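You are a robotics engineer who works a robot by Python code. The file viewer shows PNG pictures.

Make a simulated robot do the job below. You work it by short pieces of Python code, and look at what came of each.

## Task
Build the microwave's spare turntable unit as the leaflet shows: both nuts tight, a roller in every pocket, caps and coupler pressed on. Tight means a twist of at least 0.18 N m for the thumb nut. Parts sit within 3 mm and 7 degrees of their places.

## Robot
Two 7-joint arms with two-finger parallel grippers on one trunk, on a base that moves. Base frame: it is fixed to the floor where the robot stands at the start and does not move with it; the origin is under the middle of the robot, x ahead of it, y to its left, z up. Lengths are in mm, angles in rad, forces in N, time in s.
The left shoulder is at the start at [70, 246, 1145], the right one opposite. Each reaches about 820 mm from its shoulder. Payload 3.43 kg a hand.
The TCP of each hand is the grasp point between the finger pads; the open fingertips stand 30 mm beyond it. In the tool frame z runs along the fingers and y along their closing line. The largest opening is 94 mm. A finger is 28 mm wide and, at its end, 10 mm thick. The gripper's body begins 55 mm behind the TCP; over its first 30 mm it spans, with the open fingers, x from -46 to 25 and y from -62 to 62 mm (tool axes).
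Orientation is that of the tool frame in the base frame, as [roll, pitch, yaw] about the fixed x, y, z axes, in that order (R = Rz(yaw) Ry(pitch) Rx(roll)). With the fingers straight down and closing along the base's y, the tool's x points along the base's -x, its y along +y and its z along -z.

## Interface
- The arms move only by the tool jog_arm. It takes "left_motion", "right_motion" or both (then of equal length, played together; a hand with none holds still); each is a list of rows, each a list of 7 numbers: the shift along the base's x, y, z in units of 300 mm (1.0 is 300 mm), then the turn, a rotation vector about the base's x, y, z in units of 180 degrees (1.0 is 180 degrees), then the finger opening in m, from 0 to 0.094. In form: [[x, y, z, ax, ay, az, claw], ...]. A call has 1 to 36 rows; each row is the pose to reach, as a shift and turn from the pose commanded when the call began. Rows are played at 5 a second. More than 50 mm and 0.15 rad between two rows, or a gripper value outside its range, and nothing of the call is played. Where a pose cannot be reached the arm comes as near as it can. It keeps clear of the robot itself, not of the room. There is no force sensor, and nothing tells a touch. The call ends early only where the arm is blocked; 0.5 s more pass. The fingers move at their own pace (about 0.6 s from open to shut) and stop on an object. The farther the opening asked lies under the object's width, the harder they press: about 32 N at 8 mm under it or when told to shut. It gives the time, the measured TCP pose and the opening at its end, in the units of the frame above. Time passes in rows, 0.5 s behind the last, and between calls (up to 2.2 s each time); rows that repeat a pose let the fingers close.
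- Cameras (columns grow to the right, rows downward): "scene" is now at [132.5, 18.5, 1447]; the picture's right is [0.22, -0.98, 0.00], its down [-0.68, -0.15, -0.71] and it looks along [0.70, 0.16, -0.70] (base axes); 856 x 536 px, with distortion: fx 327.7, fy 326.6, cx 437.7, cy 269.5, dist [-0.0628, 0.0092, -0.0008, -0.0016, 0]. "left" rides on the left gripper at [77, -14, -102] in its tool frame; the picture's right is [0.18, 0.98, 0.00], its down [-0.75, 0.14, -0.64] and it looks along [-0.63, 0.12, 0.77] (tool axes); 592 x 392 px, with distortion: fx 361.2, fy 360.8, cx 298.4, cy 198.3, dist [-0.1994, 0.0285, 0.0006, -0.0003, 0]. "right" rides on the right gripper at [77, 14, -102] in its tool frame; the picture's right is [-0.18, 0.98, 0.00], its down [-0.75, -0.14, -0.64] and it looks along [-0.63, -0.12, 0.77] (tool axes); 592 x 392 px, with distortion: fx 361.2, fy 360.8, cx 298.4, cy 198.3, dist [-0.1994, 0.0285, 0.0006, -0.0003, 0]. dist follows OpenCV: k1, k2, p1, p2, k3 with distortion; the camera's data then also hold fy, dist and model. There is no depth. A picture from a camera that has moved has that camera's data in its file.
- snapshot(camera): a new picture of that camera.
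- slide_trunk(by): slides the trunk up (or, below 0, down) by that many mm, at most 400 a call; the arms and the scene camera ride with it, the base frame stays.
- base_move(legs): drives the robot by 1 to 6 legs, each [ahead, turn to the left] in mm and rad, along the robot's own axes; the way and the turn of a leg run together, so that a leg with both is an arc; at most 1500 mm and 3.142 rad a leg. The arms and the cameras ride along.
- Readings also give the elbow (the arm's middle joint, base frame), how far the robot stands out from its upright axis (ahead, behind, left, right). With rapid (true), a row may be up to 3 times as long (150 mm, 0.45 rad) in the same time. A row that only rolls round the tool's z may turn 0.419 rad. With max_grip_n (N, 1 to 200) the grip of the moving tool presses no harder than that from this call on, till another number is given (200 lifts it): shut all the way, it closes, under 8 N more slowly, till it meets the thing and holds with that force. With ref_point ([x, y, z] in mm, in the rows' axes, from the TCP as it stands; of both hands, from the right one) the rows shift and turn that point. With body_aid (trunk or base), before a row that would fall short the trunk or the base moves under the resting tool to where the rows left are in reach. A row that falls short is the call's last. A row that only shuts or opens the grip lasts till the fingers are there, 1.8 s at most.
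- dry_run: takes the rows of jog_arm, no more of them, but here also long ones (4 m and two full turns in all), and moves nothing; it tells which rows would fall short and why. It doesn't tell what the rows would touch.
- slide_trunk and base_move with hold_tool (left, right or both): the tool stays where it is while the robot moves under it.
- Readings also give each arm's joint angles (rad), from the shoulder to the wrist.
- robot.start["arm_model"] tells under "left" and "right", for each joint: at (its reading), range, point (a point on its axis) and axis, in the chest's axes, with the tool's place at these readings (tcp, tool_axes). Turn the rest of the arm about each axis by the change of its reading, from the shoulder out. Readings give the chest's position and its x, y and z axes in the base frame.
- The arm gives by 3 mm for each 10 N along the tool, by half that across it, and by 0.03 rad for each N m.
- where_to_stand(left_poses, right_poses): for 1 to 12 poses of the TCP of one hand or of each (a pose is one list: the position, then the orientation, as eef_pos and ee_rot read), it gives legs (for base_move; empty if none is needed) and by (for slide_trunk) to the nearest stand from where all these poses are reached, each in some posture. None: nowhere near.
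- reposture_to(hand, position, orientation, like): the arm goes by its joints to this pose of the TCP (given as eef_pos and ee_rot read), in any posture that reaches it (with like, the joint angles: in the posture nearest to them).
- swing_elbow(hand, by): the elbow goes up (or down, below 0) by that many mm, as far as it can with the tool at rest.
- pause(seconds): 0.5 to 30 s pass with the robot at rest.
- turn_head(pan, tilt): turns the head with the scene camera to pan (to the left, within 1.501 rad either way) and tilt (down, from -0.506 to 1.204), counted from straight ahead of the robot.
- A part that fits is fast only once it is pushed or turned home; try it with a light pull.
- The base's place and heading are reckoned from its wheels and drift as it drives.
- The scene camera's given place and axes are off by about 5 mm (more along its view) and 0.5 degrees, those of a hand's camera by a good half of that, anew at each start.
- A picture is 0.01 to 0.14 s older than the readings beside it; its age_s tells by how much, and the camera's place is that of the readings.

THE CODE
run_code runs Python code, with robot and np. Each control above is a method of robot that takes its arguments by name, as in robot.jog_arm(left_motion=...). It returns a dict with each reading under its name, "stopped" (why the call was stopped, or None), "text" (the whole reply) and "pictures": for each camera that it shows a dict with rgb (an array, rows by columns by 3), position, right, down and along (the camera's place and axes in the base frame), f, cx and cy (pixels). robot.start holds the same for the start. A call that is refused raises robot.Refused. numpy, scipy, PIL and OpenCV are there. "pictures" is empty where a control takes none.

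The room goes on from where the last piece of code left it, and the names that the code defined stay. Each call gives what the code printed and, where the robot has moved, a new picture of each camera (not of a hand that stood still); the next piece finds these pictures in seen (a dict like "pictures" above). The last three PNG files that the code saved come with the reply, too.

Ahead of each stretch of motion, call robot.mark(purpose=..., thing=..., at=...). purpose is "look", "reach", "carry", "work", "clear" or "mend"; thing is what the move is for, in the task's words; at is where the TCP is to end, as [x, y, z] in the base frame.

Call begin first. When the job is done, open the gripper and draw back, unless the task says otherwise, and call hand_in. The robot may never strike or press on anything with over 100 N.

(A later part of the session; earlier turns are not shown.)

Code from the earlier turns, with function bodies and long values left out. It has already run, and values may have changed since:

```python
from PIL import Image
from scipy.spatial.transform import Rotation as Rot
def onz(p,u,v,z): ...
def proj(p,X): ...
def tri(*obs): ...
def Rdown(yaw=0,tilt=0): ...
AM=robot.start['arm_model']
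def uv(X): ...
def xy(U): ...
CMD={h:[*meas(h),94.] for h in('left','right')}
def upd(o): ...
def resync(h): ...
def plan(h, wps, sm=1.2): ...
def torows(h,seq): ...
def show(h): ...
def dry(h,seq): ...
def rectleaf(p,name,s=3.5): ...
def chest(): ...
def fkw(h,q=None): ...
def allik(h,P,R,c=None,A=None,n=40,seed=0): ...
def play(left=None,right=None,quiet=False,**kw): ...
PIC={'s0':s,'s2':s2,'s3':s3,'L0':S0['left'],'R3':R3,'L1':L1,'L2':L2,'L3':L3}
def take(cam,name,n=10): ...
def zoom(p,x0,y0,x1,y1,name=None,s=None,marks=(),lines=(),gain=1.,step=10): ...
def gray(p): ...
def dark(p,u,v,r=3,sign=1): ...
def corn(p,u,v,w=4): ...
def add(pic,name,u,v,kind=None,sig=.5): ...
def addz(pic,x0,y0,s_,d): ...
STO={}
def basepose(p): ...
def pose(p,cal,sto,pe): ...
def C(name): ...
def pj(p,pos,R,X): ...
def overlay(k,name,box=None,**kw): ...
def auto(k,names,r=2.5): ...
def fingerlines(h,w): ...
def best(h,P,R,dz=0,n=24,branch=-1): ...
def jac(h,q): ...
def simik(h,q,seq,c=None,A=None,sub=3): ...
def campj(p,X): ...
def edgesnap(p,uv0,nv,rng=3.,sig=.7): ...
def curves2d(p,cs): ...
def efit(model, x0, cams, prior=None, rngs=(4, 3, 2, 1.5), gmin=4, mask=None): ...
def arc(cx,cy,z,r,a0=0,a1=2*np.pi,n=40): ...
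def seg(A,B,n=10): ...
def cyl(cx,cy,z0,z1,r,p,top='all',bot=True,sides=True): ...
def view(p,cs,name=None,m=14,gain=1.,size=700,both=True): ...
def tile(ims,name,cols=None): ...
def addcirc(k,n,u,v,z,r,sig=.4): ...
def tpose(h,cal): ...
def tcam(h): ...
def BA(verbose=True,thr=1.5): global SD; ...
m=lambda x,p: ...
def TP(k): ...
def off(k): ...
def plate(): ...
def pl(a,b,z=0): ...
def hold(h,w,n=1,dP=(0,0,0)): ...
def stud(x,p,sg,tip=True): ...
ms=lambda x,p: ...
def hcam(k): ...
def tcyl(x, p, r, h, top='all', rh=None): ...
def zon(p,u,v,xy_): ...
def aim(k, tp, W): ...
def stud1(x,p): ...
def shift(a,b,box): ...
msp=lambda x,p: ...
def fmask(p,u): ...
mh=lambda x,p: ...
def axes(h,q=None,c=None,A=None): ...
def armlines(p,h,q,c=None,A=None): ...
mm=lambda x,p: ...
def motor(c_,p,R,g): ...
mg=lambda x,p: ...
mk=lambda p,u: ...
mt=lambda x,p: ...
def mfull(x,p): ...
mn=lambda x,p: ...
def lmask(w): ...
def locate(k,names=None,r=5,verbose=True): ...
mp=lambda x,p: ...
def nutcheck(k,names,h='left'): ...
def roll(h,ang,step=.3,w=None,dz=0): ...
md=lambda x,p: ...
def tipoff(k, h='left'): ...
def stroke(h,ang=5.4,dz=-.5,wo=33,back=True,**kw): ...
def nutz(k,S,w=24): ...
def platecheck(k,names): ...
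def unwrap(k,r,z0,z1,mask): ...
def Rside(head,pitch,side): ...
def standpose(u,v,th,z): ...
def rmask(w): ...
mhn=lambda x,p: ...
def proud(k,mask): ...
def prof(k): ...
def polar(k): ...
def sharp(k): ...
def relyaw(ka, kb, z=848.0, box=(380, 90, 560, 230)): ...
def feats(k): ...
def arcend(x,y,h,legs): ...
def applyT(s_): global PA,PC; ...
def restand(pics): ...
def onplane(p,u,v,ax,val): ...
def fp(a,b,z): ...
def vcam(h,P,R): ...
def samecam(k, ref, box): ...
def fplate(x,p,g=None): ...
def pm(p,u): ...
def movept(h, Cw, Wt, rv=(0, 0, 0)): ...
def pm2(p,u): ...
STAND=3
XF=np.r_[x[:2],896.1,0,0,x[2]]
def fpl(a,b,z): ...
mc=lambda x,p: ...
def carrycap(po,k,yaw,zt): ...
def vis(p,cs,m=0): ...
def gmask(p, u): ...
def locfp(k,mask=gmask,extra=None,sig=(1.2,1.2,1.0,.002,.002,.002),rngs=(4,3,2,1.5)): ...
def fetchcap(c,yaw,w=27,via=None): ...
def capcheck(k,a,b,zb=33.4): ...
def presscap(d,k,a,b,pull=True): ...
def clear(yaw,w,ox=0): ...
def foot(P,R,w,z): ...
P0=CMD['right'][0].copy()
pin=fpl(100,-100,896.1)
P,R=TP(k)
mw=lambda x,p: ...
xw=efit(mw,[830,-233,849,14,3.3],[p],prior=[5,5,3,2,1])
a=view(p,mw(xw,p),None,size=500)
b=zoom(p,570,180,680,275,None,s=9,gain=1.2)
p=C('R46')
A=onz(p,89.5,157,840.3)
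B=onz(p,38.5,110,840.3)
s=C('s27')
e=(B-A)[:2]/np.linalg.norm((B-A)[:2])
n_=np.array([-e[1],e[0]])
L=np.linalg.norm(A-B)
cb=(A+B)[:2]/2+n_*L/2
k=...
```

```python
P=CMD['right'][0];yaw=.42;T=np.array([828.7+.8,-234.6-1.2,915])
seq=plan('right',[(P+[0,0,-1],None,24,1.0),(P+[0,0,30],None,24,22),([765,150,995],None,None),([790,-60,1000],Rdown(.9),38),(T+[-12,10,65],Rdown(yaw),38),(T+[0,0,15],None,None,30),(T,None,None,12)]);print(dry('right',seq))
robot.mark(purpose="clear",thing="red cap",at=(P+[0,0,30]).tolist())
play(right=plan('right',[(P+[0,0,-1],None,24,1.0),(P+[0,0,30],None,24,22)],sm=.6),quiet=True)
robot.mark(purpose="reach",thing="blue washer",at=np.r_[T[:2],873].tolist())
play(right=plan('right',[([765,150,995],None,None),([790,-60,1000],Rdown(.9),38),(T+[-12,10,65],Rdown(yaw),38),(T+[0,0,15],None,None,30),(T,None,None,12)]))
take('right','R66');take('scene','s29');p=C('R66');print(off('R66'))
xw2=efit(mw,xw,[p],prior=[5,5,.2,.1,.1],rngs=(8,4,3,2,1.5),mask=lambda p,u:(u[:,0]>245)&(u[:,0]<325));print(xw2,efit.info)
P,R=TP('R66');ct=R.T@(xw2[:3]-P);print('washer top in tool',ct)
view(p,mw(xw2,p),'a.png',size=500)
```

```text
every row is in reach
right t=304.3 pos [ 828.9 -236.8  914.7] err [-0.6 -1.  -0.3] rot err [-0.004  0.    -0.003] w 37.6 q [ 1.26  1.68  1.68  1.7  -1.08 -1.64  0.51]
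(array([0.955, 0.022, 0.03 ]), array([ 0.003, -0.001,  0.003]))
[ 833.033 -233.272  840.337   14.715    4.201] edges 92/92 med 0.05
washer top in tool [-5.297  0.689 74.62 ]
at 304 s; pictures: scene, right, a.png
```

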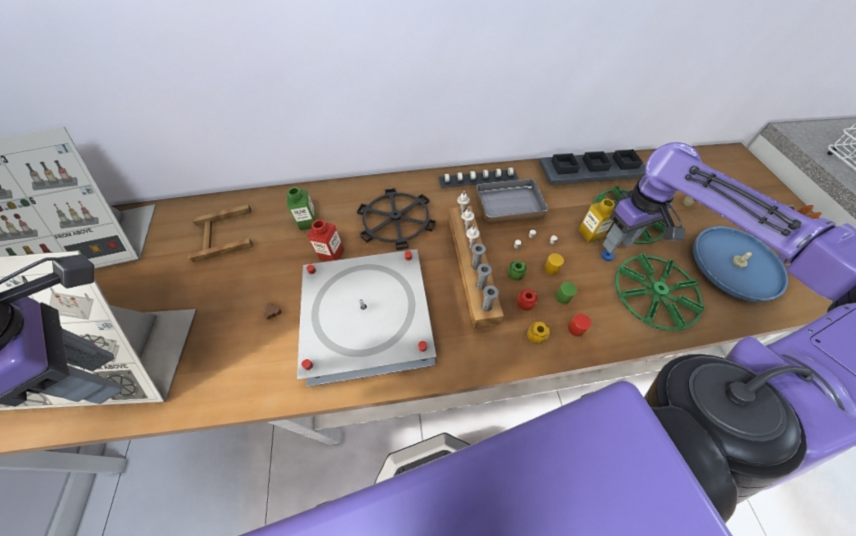

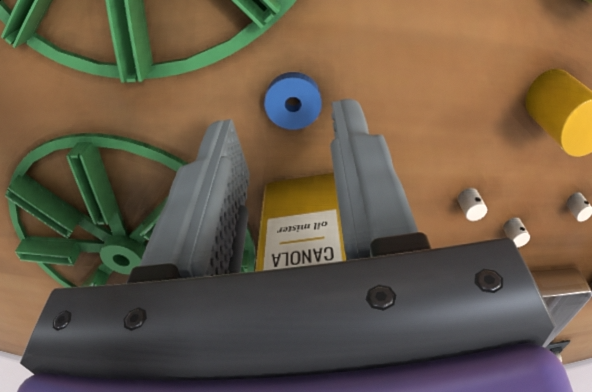

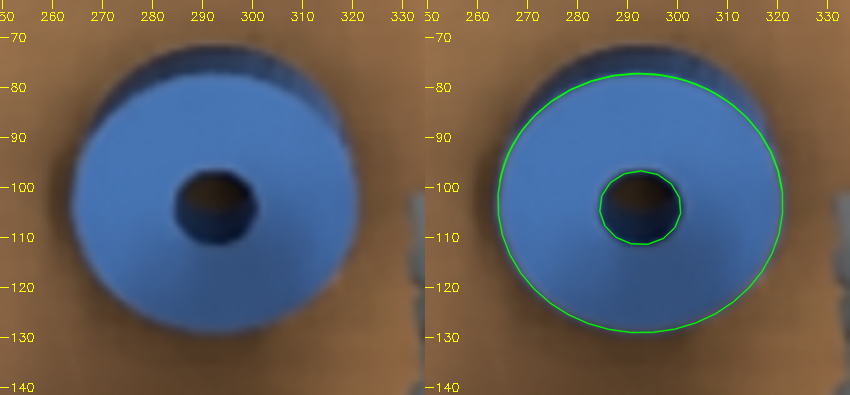

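```python
mw2=lambda x,p:cyl(x[0],x[1],x[2]-8,x[2],14.03,p)+[arc(x[0],x[1],x[2],4.0,n=16)]
xw2=efit(mw2,[829.7,-234.6,848.3],[p],prior=[3,3,1.],rngs=(3,2,1.5));print(xw2,efit.info)
P,R=TP('R66');ct=R.T@(xw2[:3]-P);print('washer top in tool',ct)
view(p,mw2(xw2,p),'a.png',size=400)
A2=onz(p,265,181,840.3);B2=onz(p,335,174,840.3);print(A2,B2,R.T@(A2-P),R.T@(B2-P))
```

```text
[ 829.564 -234.012  847.943] edges 89/92 med 0.08
washer top in tool [-1.809  1.4   67.02 ]
[ 885.588 -238.026  840.3  ] [ 870.792 -198.797  840.3  ] [-51.415 -24.956  74.62 ] [-53.787  16.904  74.515]
at 304 s; pictures: a.png
```

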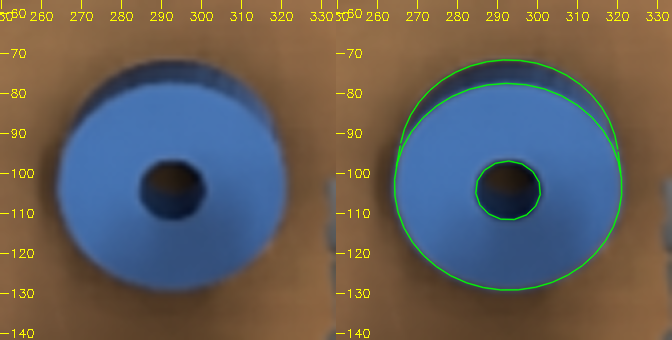

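```python
P=CMD['right'][0];R=CMD['right'][1];T=np.r_[(P+R@[0,1.4,0])[:2],872.2]
play(right=plan('right',[(T+[0,0,22],None,36,12),(T,None,36,10)]))
take('right','R67');p=C('R67');print(off('R67'))
xw3=efit(mw2,xw2,[p],prior=[3,3,.5],rngs=(5,3,2,1.5),mask=lambda p,u:(u[:,0]>258)&(u[:,0]<322));print(xw3,efit.info)
P,R=TP('R67');wt=R.T@(xw3[:3]-P);print('washer top in tool',wt)
assert abs(wt[1])<2.5
play(right=hold('right',0,4))
take('right','R68')
P=CMD['right'][0];yaw=1.5;Rn=Rdown(yaw)
T=np.r_[XF[:2],923+4+8]-Rn@[wt[0],0,wt[2]]+[0,-.8,0]
seq=plan('right',[(P+[0,0,40],None,None,22),(P+[-12,0,90],None,None),([780,-140,995],Rdown(.6),None),([690,100,1000],Rdown(1.3),None),(T+[3,-25,38],Rn,None),(T+[0,0,14],None,None,22),(T,None,None,8)])
t=dry('right',seq);print(t,T)
if 'every row' in t:
    robot.mark(purpose="carry",thing="blue washer",at=T.tolist())
    play(right=seq);take('right','R69')
    zoom(PIC['R69'],230,70,360,200,'a.png',s=7,gain=1.3)
```

```text
right t=305.9 pos [ 828.3 -233.6  874.6] err [-0.6  0.9  2.4] rot err [-0.003 -0.001 -0.003] w 35.4 q [ 1.23  1.64  1.6   1.68 -1.15 -1.5   0.46]
(array([ 0.514, -1.259, -1.632]), array([0.001, 0.   , 0.002]))
[ 830.112 -233.694  847.864] edges 72/92 med 0.11
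washer top in tool [-1.378 -1.057 25.968]
right t=307.1 pos [ 828.6 -233.6  874.4] err [-0.3  0.9  2.2] rot err [-0.003 -0.001 -0.003] w 26.2 q [ 1.23  1.64  1.6   1.68 -1.15 -1.5   0.46]
every row is in reach [641.199 297.239 960.968]
right t=311.5 pos [641.6 298.5 961.6] err [0.4 1.3 0.6] rot err [ 0.002 -0.001  0.001] w 26.0 q [ 1.38  0.34  1.72  1.76 -1.03 -2.08  1.  ]
at 311 s; pictures: scene, right, a.png
```

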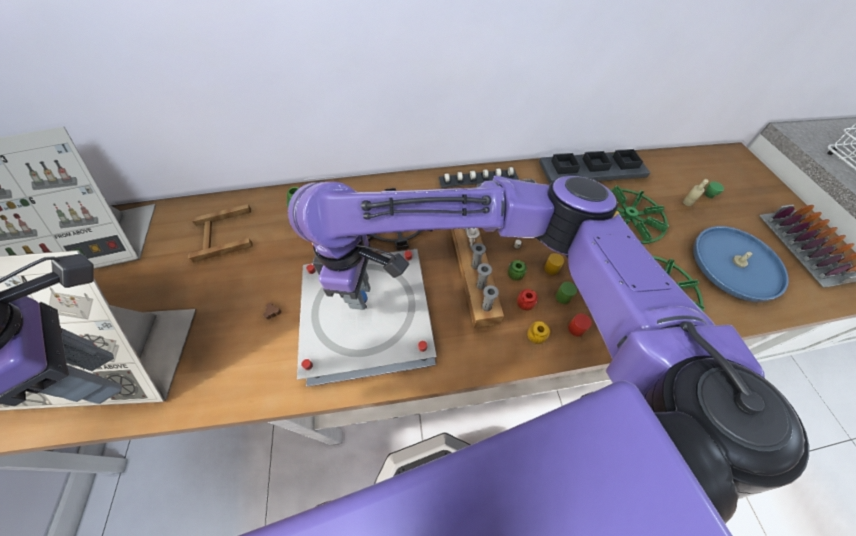

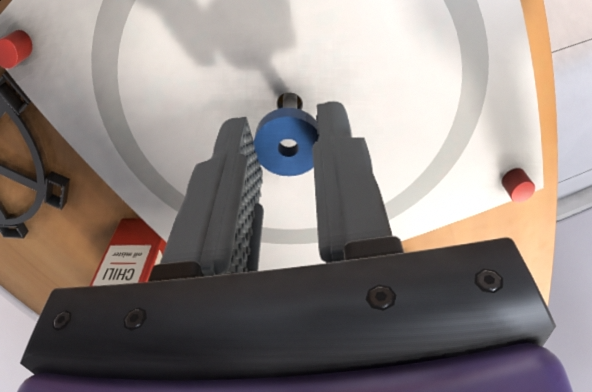

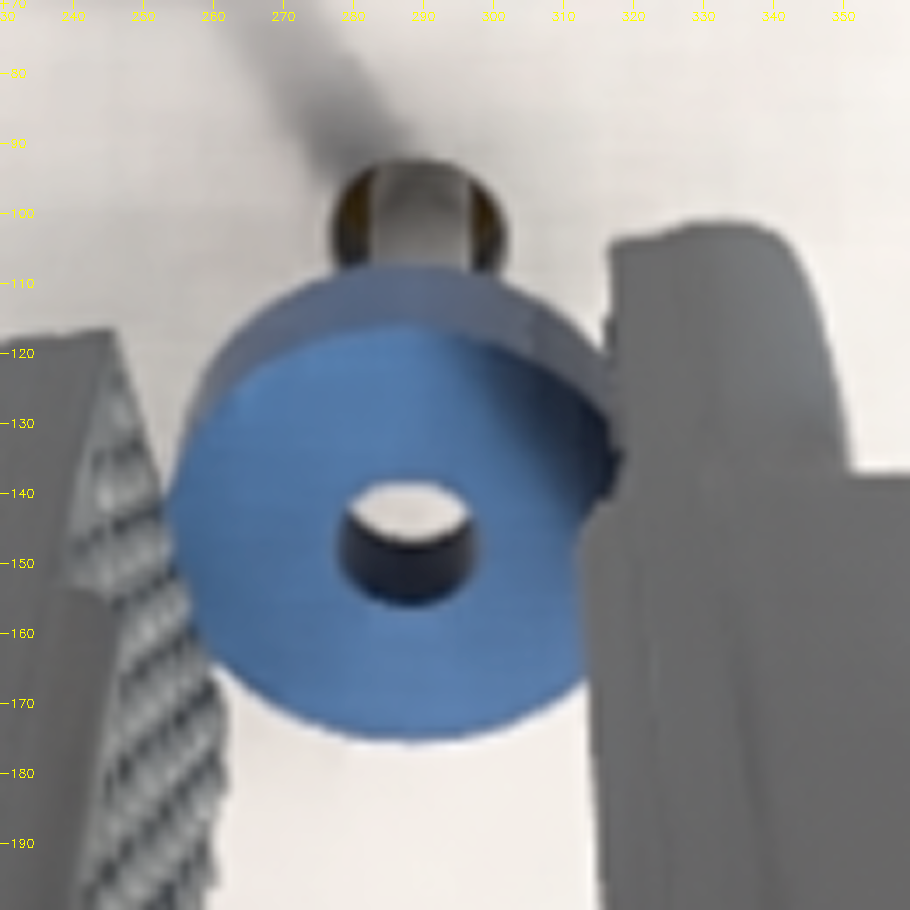

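```python
def gmask2(p,u):
    x,y=u[:,0],u[:,1]
    inside=((x>np.interp(y,[110,160,265],[214,190,150]))&(x<np.interp(y,[95,140,240],[352,372,402]))&(y>np.interp(x,[214,270,275,305,310],[110,105,103,103,95])))|(y>np.interp(x,[0,510,592],[290,230,230]))
    return ~inside
locfp('R69',mask=gmask2);p=C('R69');t=hcam('R69')
xc=efit(lambda x,p:tcyl(x,p,14.03,8,rh=4),[-1.4,0,26,0],[t],prior=[2,.5,1.5,.03],mask=lambda p,u:(u[:,0]>255)&(u[:,0]<310));print(xc,efit.info)
P,R=TP('R69');bt=xc[:3]+8*np.array([np.sin(xc[3]),0,np.cos(xc[3])]);W=P+R@bt;print(P,off('R69'),W,'shaft-washer',np.r_[XF[:2],896.1]-W)
zoom(p,230,70,360,200,'a.png',s=7,gain=1.3,lines=[campj(t,X) for X in tcyl(xc,t,14.03,8,rh=4)]+[campj(p,X) for X in cyl(XF[0],XF[1],896.1,921,3.2,p)+[arc(XF[0],XF[1],895.5,5.8)]])
```

```text
R69 pose fix [ 0.43  1.62 -0.49 -1.86  0.23 -0.12] edges 86/172 med 0.12
[-1.629 -0.186 26.737 -0.01 ] edges 59/96 med 0.20
[641.332 299.255 960.731] (array([-0.133, -2.016,  0.237]), array([ 0.   , -0.001, -0.001])) [641.591 300.936 925.994] shaft-washer [ -0.294  -1.522 -29.894]
at 311 s; pictures: a.png
```

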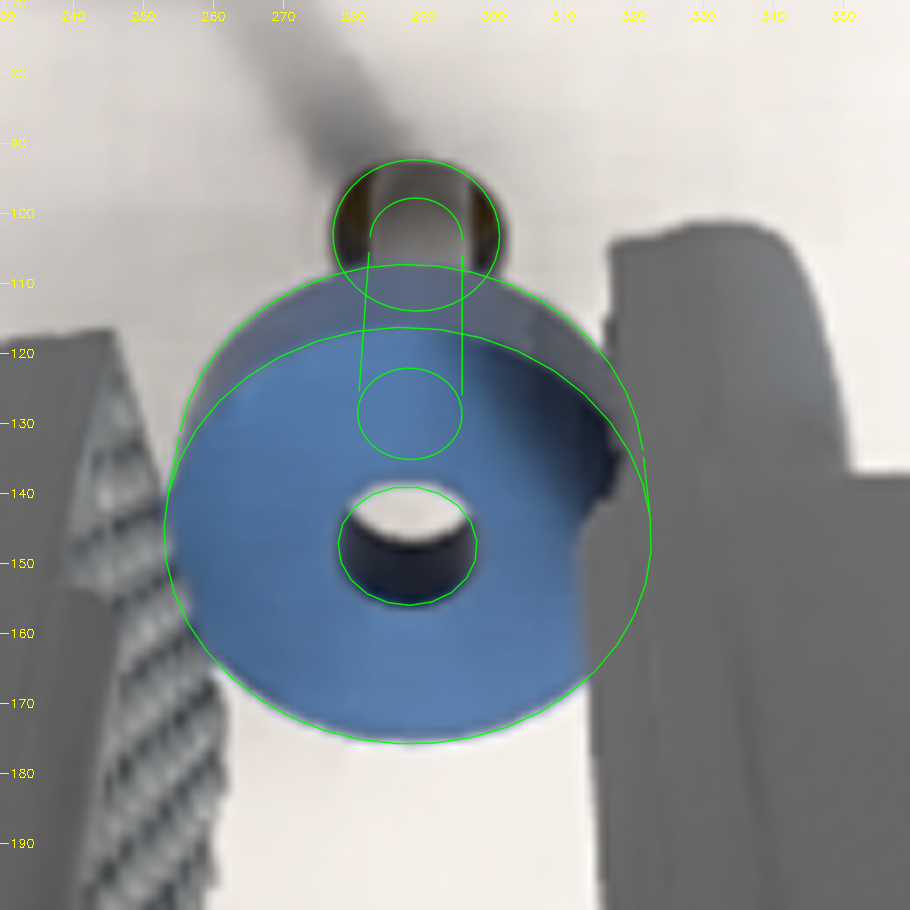

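```python
P0=CMD['right'][0].copy();d=np.array([-.65,-1.15,0])
play(right=plan('right',[(P0+d+[0,0,-1],None,None,2),(P0+d+[0,0,-13],None,None,3.5)],sm=.8))
take('right','R70');locfp('R70',mask=gmask2);p=C('R70');t=hcam('R70')
xc2=efit(lambda x,p:tcyl(x,p,14.03,8),xc,[t],prior=[2,.5,1.5,.03],mask=lambda p,u:(u[:,0]>255)&(u[:,0]<310));print(xc2,efit.info,off('R70'))
zoom(p,230,70,360,200,'a.png',s=7,gain=1.3)
```

```text
right t=312.9 pos [641.1 297.8 948.7] err [0.6 1.7 0.7] rot err [-0.    -0.001 -0.001] w 26.0 q [ 1.36  0.35  1.7   1.76 -1.06 -2.05  0.99]
R70 pose fix [ 0.52  0.65 -0.65  0.13 -0.29 -1.42] edges 78/169 med 0.14
[-1.635 -0.157 26.717 -0.009] edges 37/76 med 0.09 (array([-0.256, -1.997, -0.016]), array([ 0.   , -0.   ,  0.001]))
at 313 s; pictures: scene, right, a.png
```

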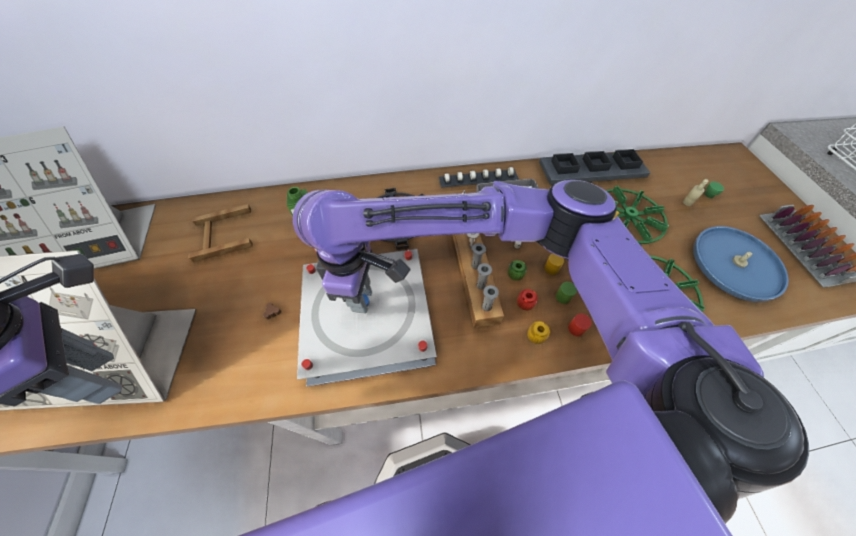

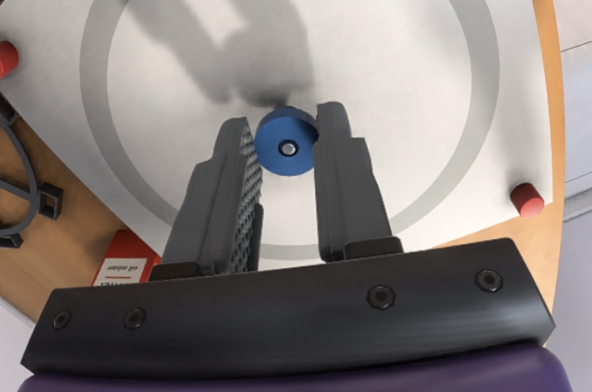

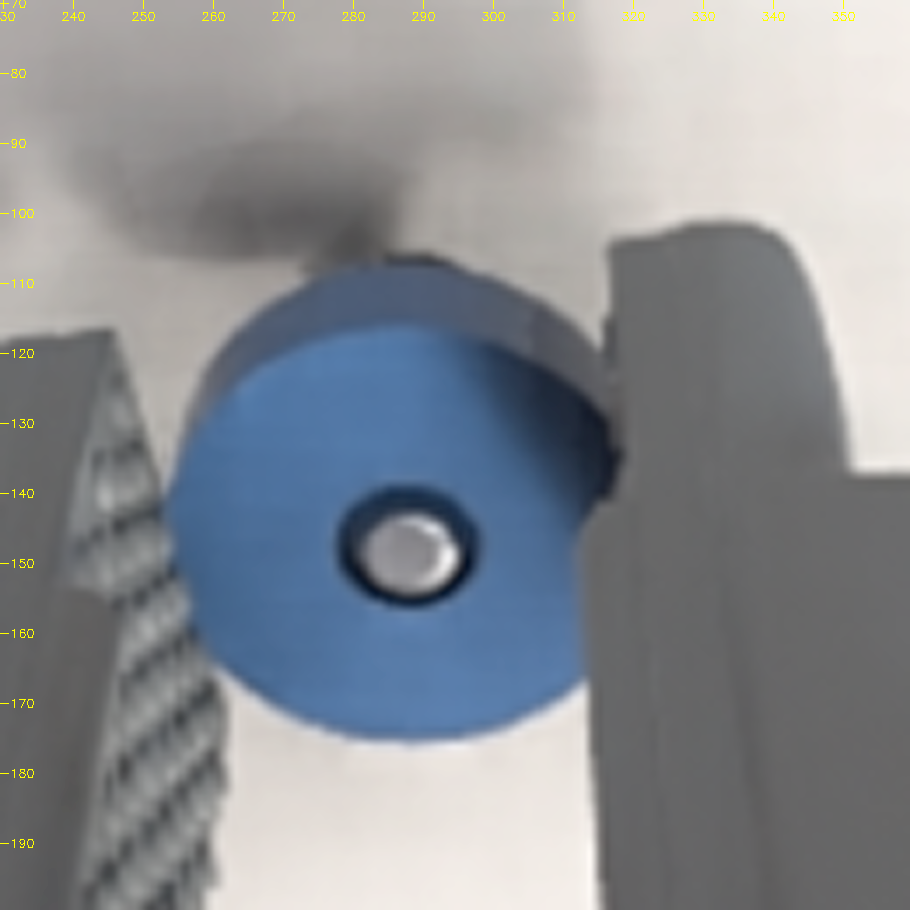

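```python
P0=CMD['right'][0].copy()
play(right=plan('right',[(np.r_[P0[:2],934],None,None,8),(np.r_[P0[:2],930],None,None,3)],sm=.8))
take('right','R71');locfp('R71',mask=gmask2);print(off('R71'))
zoom(PIC['R64'],0,60,230,295,'a.png',s=5,gain=1.8,step=20)
zoom(PIC['s27'],350,180,445,260,'b.png',s=12,gain=1.5)
```

```text
right t=313.9 pos [640.5 297.2 929.9] err [-0.   1.1 -0.1] rot err [0.004 0.001 0.001] w 26.0 q [ 1.31  0.35  1.71  1.76 -1.12 -2.04  0.97]
R71 pose fix [ 0.51  1.04 -0.32  0.66 -0.22 -0.38] edges 75/164 med 0.16
(array([-0.063, -1.609, -0.203]), array([-0.003, -0.   , -0.001]))
at 314 s; pictures: scene, right, a.png, b.png
```

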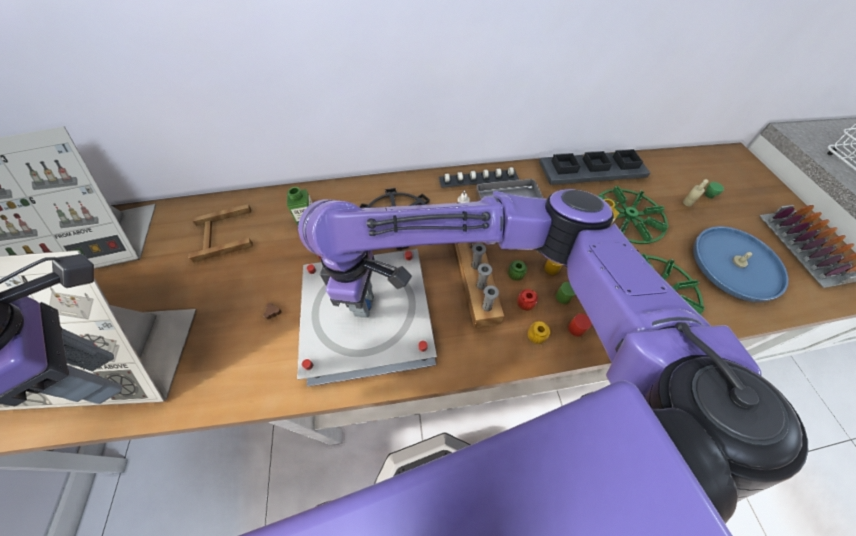

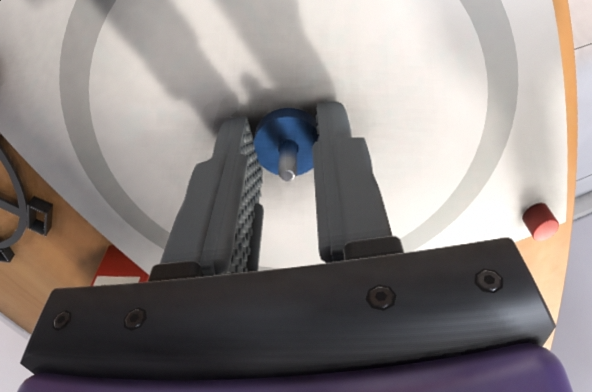

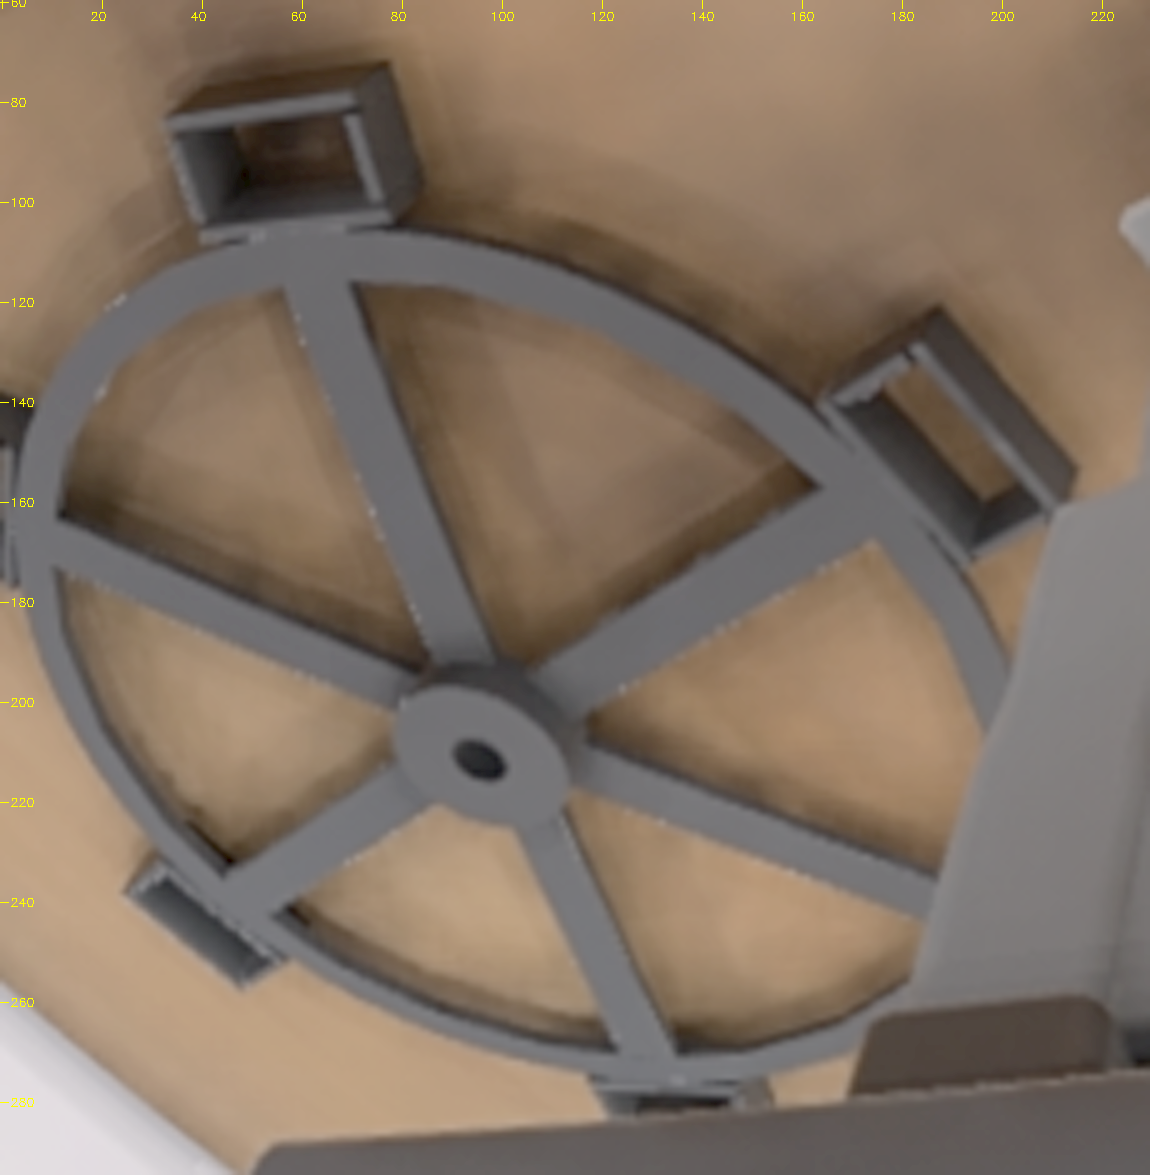

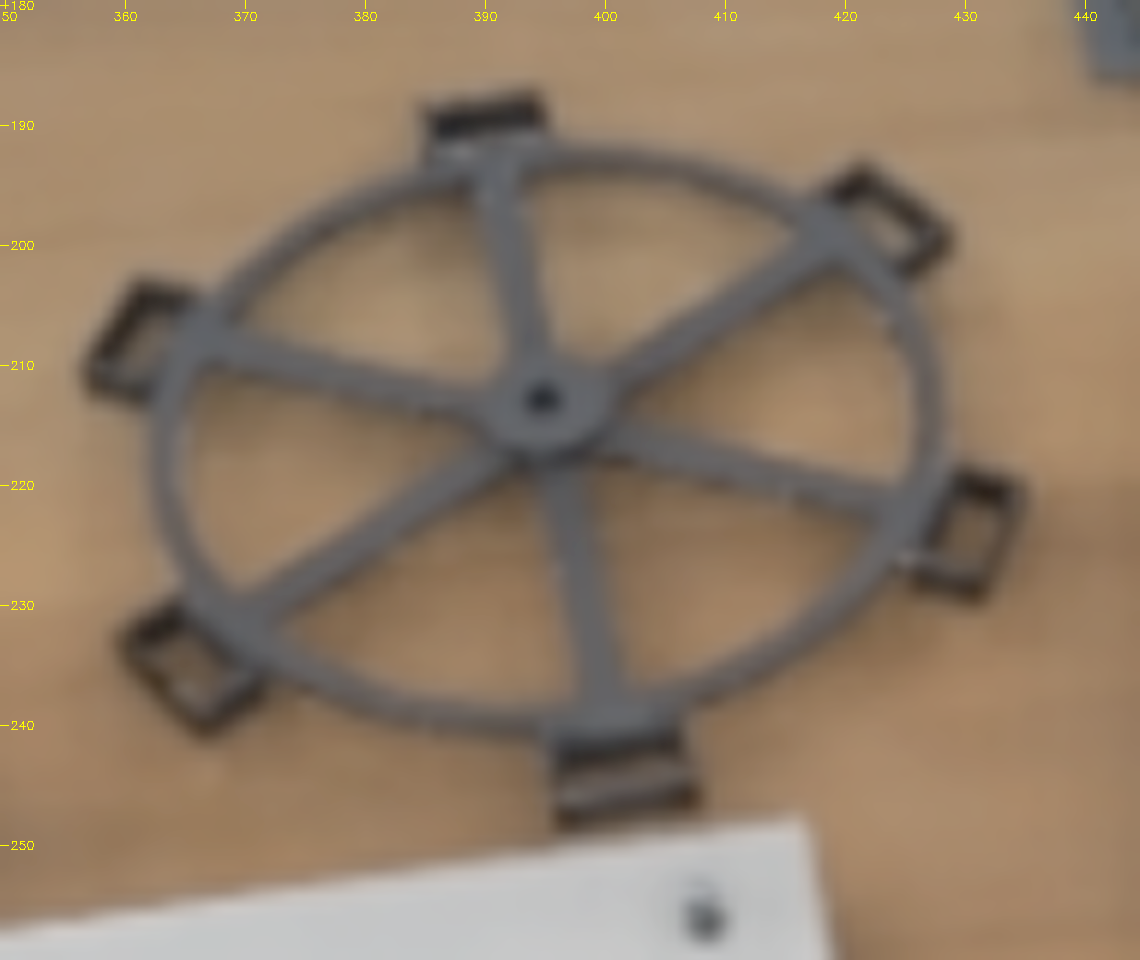

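```python
a=C('R64');s=C('s27')
print('hub',tri((a,95.3,211.5),(s,394.8,212.8)))
for z in (852,856):
    print(z,[onz(a,u,v,z).round(1).tolist() for u,v in [(33,83),(71,77.5),(79,103),(40,107.5),(184,128),(212,161),(193,172),(163,141)]])
for z in (840.3,):
    print(z,[onz(a,u,v,z).round(1).tolist() for u,v in [(77,72),(85,97),(187.5,120.5),(215.5,153)]])
print(zon(a,71,77.5,onz(a,77,72,840.3)[:2]),zon(a,184,128,onz(a,187.5,120.5,840.3)[:2]))
```

```text
hub (array([928.5, 278.8, 849.5]), [0.4, 0.4])
852 [[908.5, 173.8, 852.0], [880.4, 181.1, 852.0], [884.7, 197.3, 852.0], [913.9, 189.9, 852.0], [828.2, 233.4, 852.0], [821.1, 260.2, 852.0], [836.7, 264.8, 852.0], [845.0, 237.9, 852.0]]
856 [[904.8, 173.3, 856.0], [877.4, 180.4, 856.0], [881.5, 196.3, 856.0], [910.1, 189.1, 856.0], [826.3, 231.6, 856.0], [819.3, 257.9, 856.0], [834.6, 262.4, 856.0], [842.8, 236.0, 856.0]]
840.3 [[883.3, 181.4, 840.3], [887.3, 198.0, 840.3], [829.4, 234.3, 840.3], [821.5, 261.8, 840.3]]
(np.float64(848.353515010258), np.float64(0.30027807805794826)) (np.float64(849.7502417616307), np.float64(0.15499382581967247))
at 314 s; pictures: none, as the robot has not moved
```

```python
def ringm(x,p,g=None,inner=False):
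    # x: cx,cy,z0(table level),theta ; g: hub z, hub r, hole r, spoke z, spoke half width, rim in, rim out, pocket z, pocket r0, pocket r1, pocket half length
    g=x[4:] if g is None else g
    zh,rh,ro,zs,hw,ri,rr,zp,r0,r1,hl=g[:11];out=[arc(0,0,zh,rh,n=24),arc(0,0,zh,ro,n=12)]
    for i in range(6):
        a=i*np.pi/3;Z=Rot.from_euler('z',a).as_matrix()
        cs=[seg([24,s*hw,zs],[ri-6,s*hw,zs],6) for s in(1,-1)]+[arc(0,0,zs,ri,.14,np.pi/3-.14,8),arc(0,0,zs,rr,.24,np.pi/3-.24,6)]
        cs+=[seg([r1,-hl+2,zp],[r1,hl-2,zp],5)]+[seg([r0+3,s*hl,zp],[r1-2,s*hl,zp],3) for s in(1,-1)]
        if inner: cs+=[np.array([[r0+2,-hl+2,zp],[r1-2,-hl+2,zp],[r1-2,hl-2,zp],[r0+2,hl-2,zp],[r0+2,-hl+2,zp]])]
        out+=[X@Z.T for X in cs]
    Z=Rot.from_euler('z',x[3]).as_matrix()
    return [X@Z.T+x[:3] for X in out]
print(np.arctan2(249-278.8,834-928.5),np.arctan2(186-278.8,899-928.5))
x0=[928.5,278.8,840.3,.285, 11,14,4,7,5,76,82,9,83,101,15]
cams=[C('R64'),C('R65q'),C('s27')]
def m_(p,u):
    if p['cam']=='scene': return np.ones(len(u),bool)
    return gmask(p,u)&(u[:,0]>3)&(u[:,0]<225)
xr=efit(ringm,x0,cams,prior=[5,5,.1,.1,3,2,1,3,2,3,3,2,3,3,2],rngs=(5,4,3,2,1.5),mask=m_);print(xr,efit.info)
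zoom(cams[0],0,60,230,295,'a.png',s=5,gain=1.8,step=20,lines=[campj(cams[0],X) for X in ringm(xr,cams[0])])
zoom(cams[2],350,180,445,260,'b.png',s=10,gain=1.5,lines=[campj(cams[2],X) for X in ringm(xr,cams[2])])
```

```text
-2.8361189890715415 -1.8785822157828411
[928.029 278.211 840.296   0.269   9.945  14.356   4.222   3.66    5.075  78.12   85.339   4.046  82.987 101.679  13.466] edges 567/774 med 0.32
at 314 s; pictures: a.png, b.png
```

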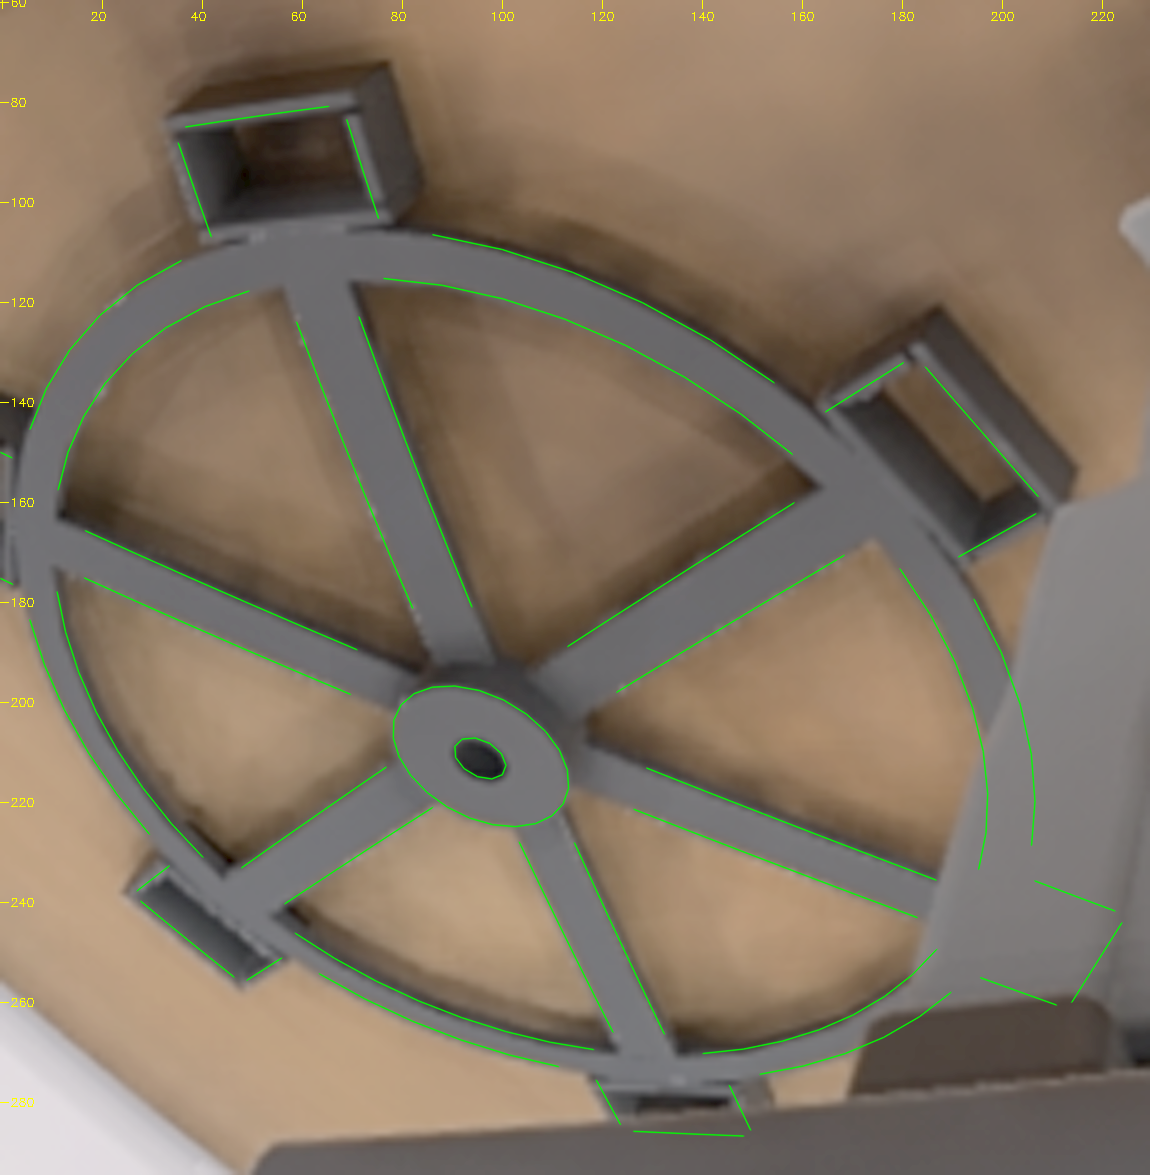

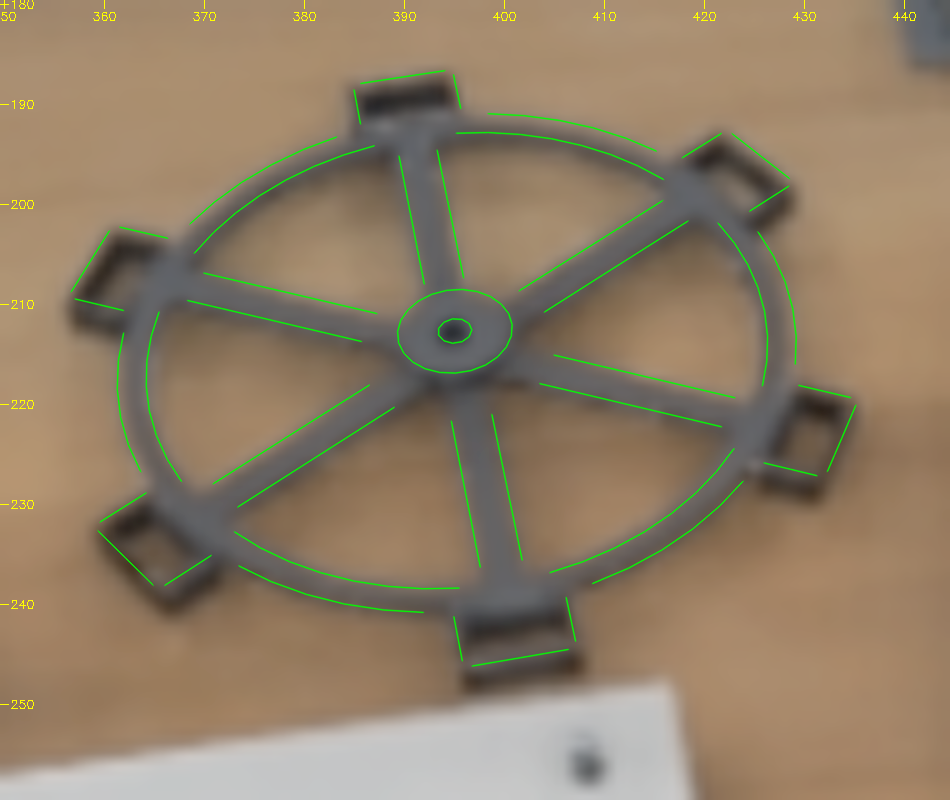

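```python
zoom(PIC['s27'],425,150,565,260,'a.png',s=9,gain=1.2)
print([k for k in PIC if k[0]=='s'])
```

```text
['s0', 's2', 's3', 's4', 's5', 's6', 's7', 's8', 's9', 's10', 's11', 's12', 's13', 's14', 's15', 's16', 's17', 's18', 's19', 's20', 's21', 's22', 's23', 's24', 's25', 's26', 's27', 's28', 's29']
at 314 s; pictures: a.png
```

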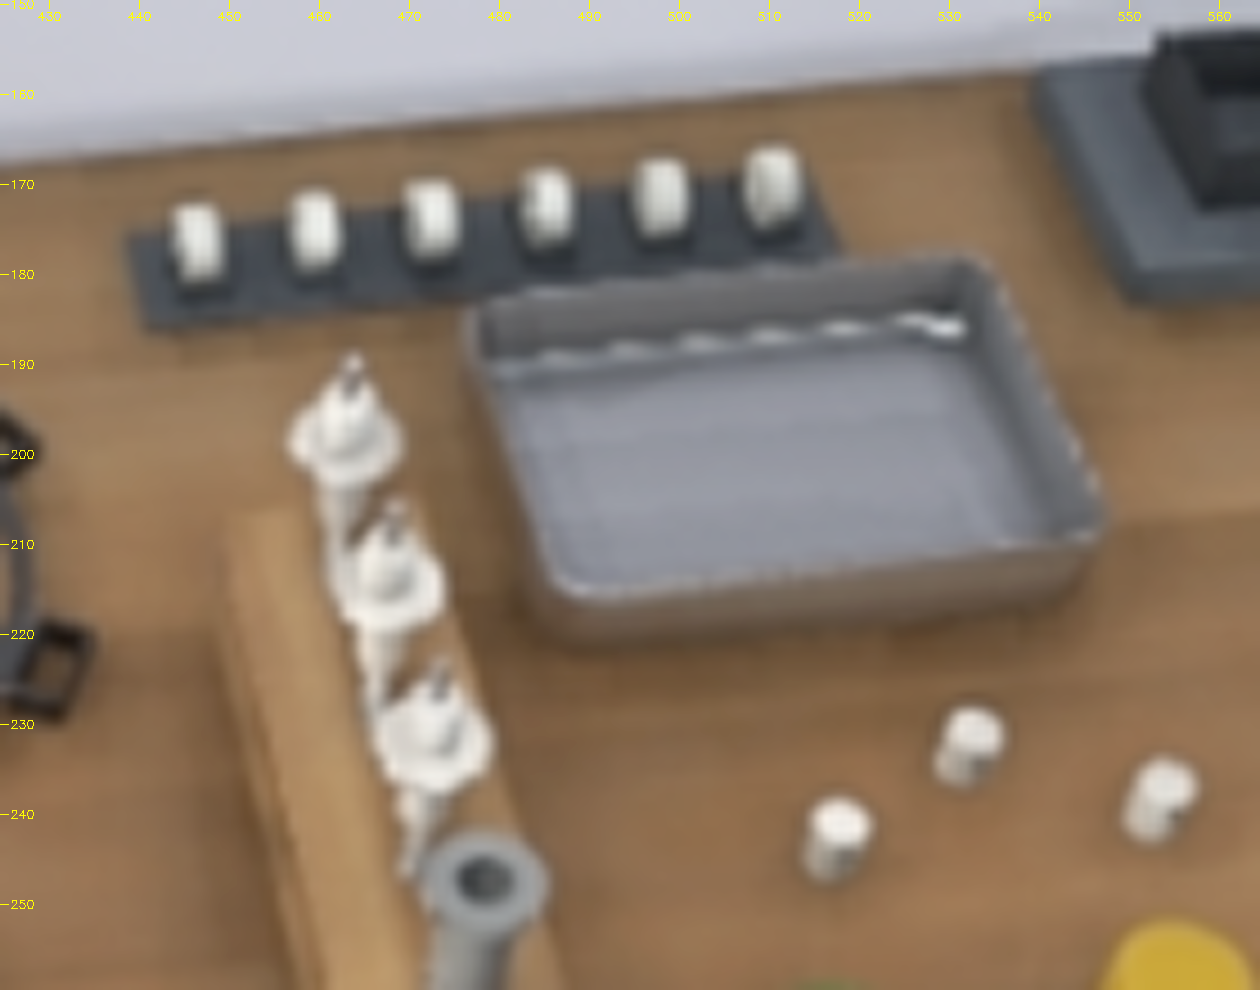

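```python
s=C('s27')
RU=[(446.5,176.3),(459.5,175),(472.5,173.8),(485.3,172.5),(498,171.3),(510.5,170)]
RP=np.array([onz(s,u,v,854.5) for u,v in RU]);print(np.array([uv(X) for X in RP]).round(1))
for k in PIC:
    if k[0]=='s': print(k,PIC[k]['stand'],C(k)['position'].round(0),end=' | ')
ims=[]
for k in ['s0','s2','s8','s15']:
    p=C(k);c_=proj(p,xy([1000,-110,880]));im=zoom(p,c_[0]-65,c_[1]-45,c_[0]+65,c_[1]+45,None,s=6,marks=[proj(p,X) for X in RP]);ims.append(im)
tile(ims,'a.png',cols=2)
```

```text
[[1075.1  -63.9  854.5]
 [1075.1 -100.   854.5]
 [1074.9 -136.3  854.5]
 [1075.2 -172.5  854.5]
 [1075.1 -208.7  854.5]
 [1075.7 -244.8  854.5]]
s0 0 [ 128.   16. 1449.] | s2 0 [ 103.    9. 1418.] | s3 0 [ 103.    9. 1418.] | s4 1 [ 340.  210. 1434.] | s5 1 [ 340.  210. 1534.] | s6 1 [ 340.  210. 1533.] | s7 1 [ 340.  210. 1413.] | s8 1 [ 340.  210. 1413.] | s9 1 [ 340.  210. 1411.] | s10 1 [ 340.  210. 1408.] | s11 1 [ 340.  210. 1408.] | s12 1 [ 340.  210. 1407.] | s13 1 [ 340.  210. 1408.] | s14 1 [ 340.  210. 1407.] | s15 1 [ 340.  210. 1403.] | s16 1 [ 340.  210. 1394.] | s17 2 [  98.  192. 1406.] | s18 2 [  98.  192. 1408.] | s19 2 [  98.  192. 1409.] | s20 2 [  99.  193. 1404.] | s21 2 [  99.  193. 1473.] | s22 2 [  99.  193. 1473.] | s23 2 [  99.  193. 1473.] | s24 2 [  99.  193. 1473.] | s25 3 [ 361.  143. 1453.] | s26 3 [ 361.  143. 1455.] | s27 3 [ 361.  143. 1452.] | s28 3 [ 362.  143. 1452.] | s29 3 [ 361.  143. 1455.] |
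at 314 s; pictures: a.png
```

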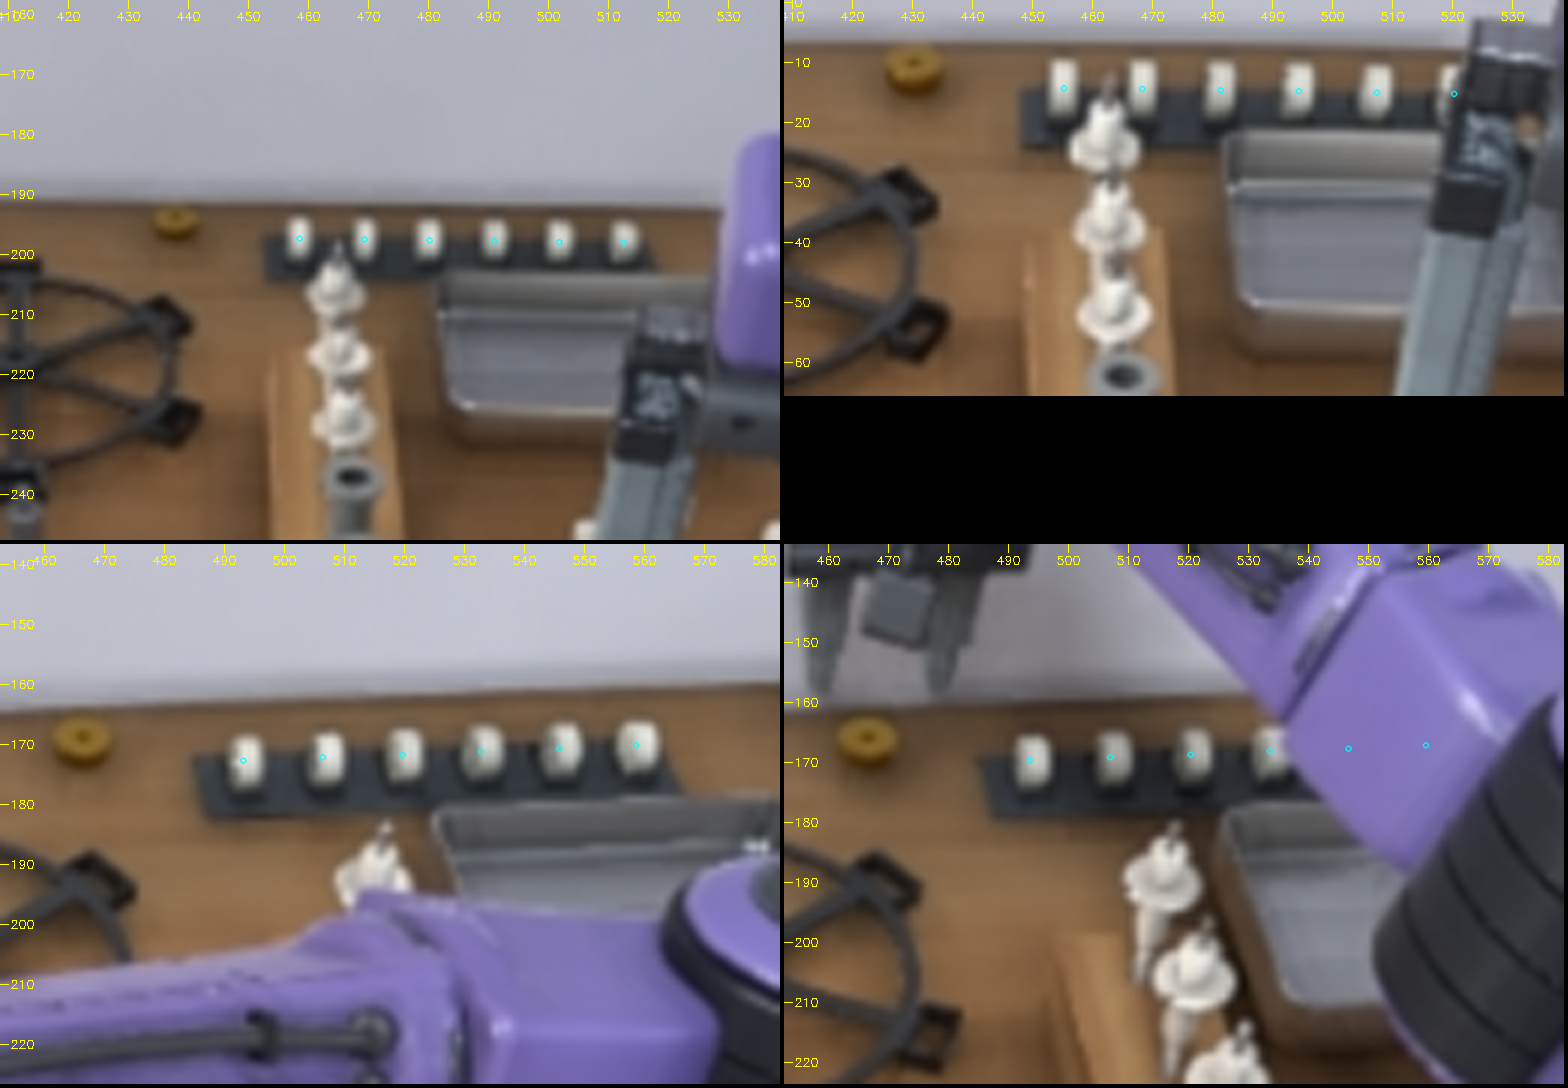

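```python
X,r=tri((C('s27'),463.8,189.3),(C('s2'),462.7,12),(C('s15'),517.5,180.3),(C('s0'),465,198));print('pump1',uv(X),r)
X,r=tri((C('s27'),468.3,205.5),(C('s2'),463.3,26),(C('s15'),522.7,196));print('pump2',uv(X),r)
X,r=tri((C('s27'),446.5,176.3),(C('s2'),455.2,14.2),(C('s15'),494,169.6),(C('s0'),458.5,197.2));print('roller1',uv(X),r)
X,r=tri((C('s27'),477.5,183),(C('s2'),482.5,21.5),(C('s15'),526,177.5));print('tray corner',uv(X),r)
s=C('s27');print('wall',[uv(onz(s,u,v,840.3)).round(0) for u,v in[(430,167.6),(480,163),(530,158.3)]])
print('rack',[uv(onz(s,u,v,z)).round(0) for u,v,z in[(438.5,175.3,844),(440.5,186.5,840.3),(514.5,168.5,844)]])
print(AM['right']['range'])
P,R,pts=fkw('right');print(P,pts.round(0),chest())
```

```text
pump1 [910.53  -72.254 954.9  ] [0.4, 0.1, 1.2, 0.9]
pump2 [862.755 -72.222 952.7  ] [0.4, 0.4, 0.2]
roller1 [1072.433  -63.924  856.4  ] [0.6, 0.3, 0.6, 0.0]
tray corner [1019.454 -135.309  869.5  ] [1.0, 1.0, 0.1]
wall [array([1135.,  -27.,  840.]), array([1135., -173.,  840.]), array([1136., -325.,  840.])]
rack [array([1095.,  -45.,  844.]), array([1053.,  -44.,  840.]), array([1093., -264.,  844.])]
[[-1.15192, 2.96706], [-0.40143, 2.56563], [-2.56563, 2.56563], [0.03491, 2.51327], [-2.86234, 2.86234], [-2.86234, 2.86234], [-3.00197, 3.00197]]
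[640.957 298.767 930.83 ] [[ 378.  -13. 1167.]
 [ 405.  -76. 1167.]
 [ 490.  -72. 1146.]
 [ 685.  -34. 1098.]
 [ 690.   77. 1100.]
 [ 641.  298. 1121.]
 [ 641.  298. 1066.]] (array([ 244.5,  122.9, 1166.6]), array([[ 0.92 , -0.393,  0.   ],
       [ 0.393,  0.92 ,  0.001],
       [-0.   , -0.001,  1.   ]]))
at 314 s; pictures: none, as the robot has not moved
```

```python
P=CMD['right'][0]
robot.mark(purpose="clear",thing="blue washer",at=np.r_[P[:2],1000].tolist())
play(right=plan('right',[(P+[0,0,.5],None,38,.5),(P+[0,0,25],None,38,20),(np.r_[P[:2]+[15,-10],1000],None,40)],sm=.8))
take('right','R72');locfp('R72',mask=gmask2);p=C('R72')
xw4=efit(lambda x,p:cyl(x[0],x[1],x[2]-8,x[2],14.03,p),[XF[0],XF[1],904.1],[p],prior=[.6,.6,3]);print('washer',xw4,efit.info)
robot.mark(purpose="reach",thing="roller ring",at=[925,277,885])
o=upd(robot.base_move(legs=[[0,.29]]));print(o['text'][:900])
o=upd(robot.turn_head(pan=-.62,tilt=.95))
STO[STAND]=np.zeros(3);STAND+=1;resync('left');resync('right')
take('scene','s30');take('right','R73')
```

```text
right t=315.8 pos [656.7 288.7 999.5] err [ 1.2  2.6 -0.5] rot err [ 0.005 -0.002  0.003] w 40.2 q [ 1.46  0.39  1.75  1.77 -0.92 -2.13  1.  ]
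R72 pose fix [ 0.49  0.1  -0.53 -0.48  0.2  -1.1 ] edges 83/173 med 0.12
washer [640.865 299.445 902.92 ] edges 68/76 med 0.09
clock: 317.9
left_eef_pos: [305.3, 598.7, 1091.3]
left_ee_rot: [3.139, -0.005, -0.531]
left_width: 39.6
left_joint angles: [1.677, 1.529, 1.852, 2.286, 0.96, 2.356, -1.309]
left_elbow: [-16.0, 602.4, 1180.7]
right_eef_pos: [591.5, 399.8, 999.7]
right_ee_rot: [3.141, 0.005, -1.349]
right_width: 40.2
right_joint angles: [1.461, 0.386, 1.745, 1.766, -0.918, -2.122, 1.0]
right_elbow: [720.0, 92.7, 1141.8]
trunk travel left (down, up): [-747.0, 93.0]
robot x, y, heading: [241.7, 117.7, 0.696]
stands out: [504.0, 272.0, 602.0, 390.0]
chest position: [244.2, 121.2, 1168.0]
chest axes: [[0.7684, 0.6399, -0.0002], [-0.6399, 0.7684, 0.0], [0.0001, 0.0001, 1.0]]
head pan, tilt: [-0.349, 0.977]
at 319 s; pictures: scene, right, left
```

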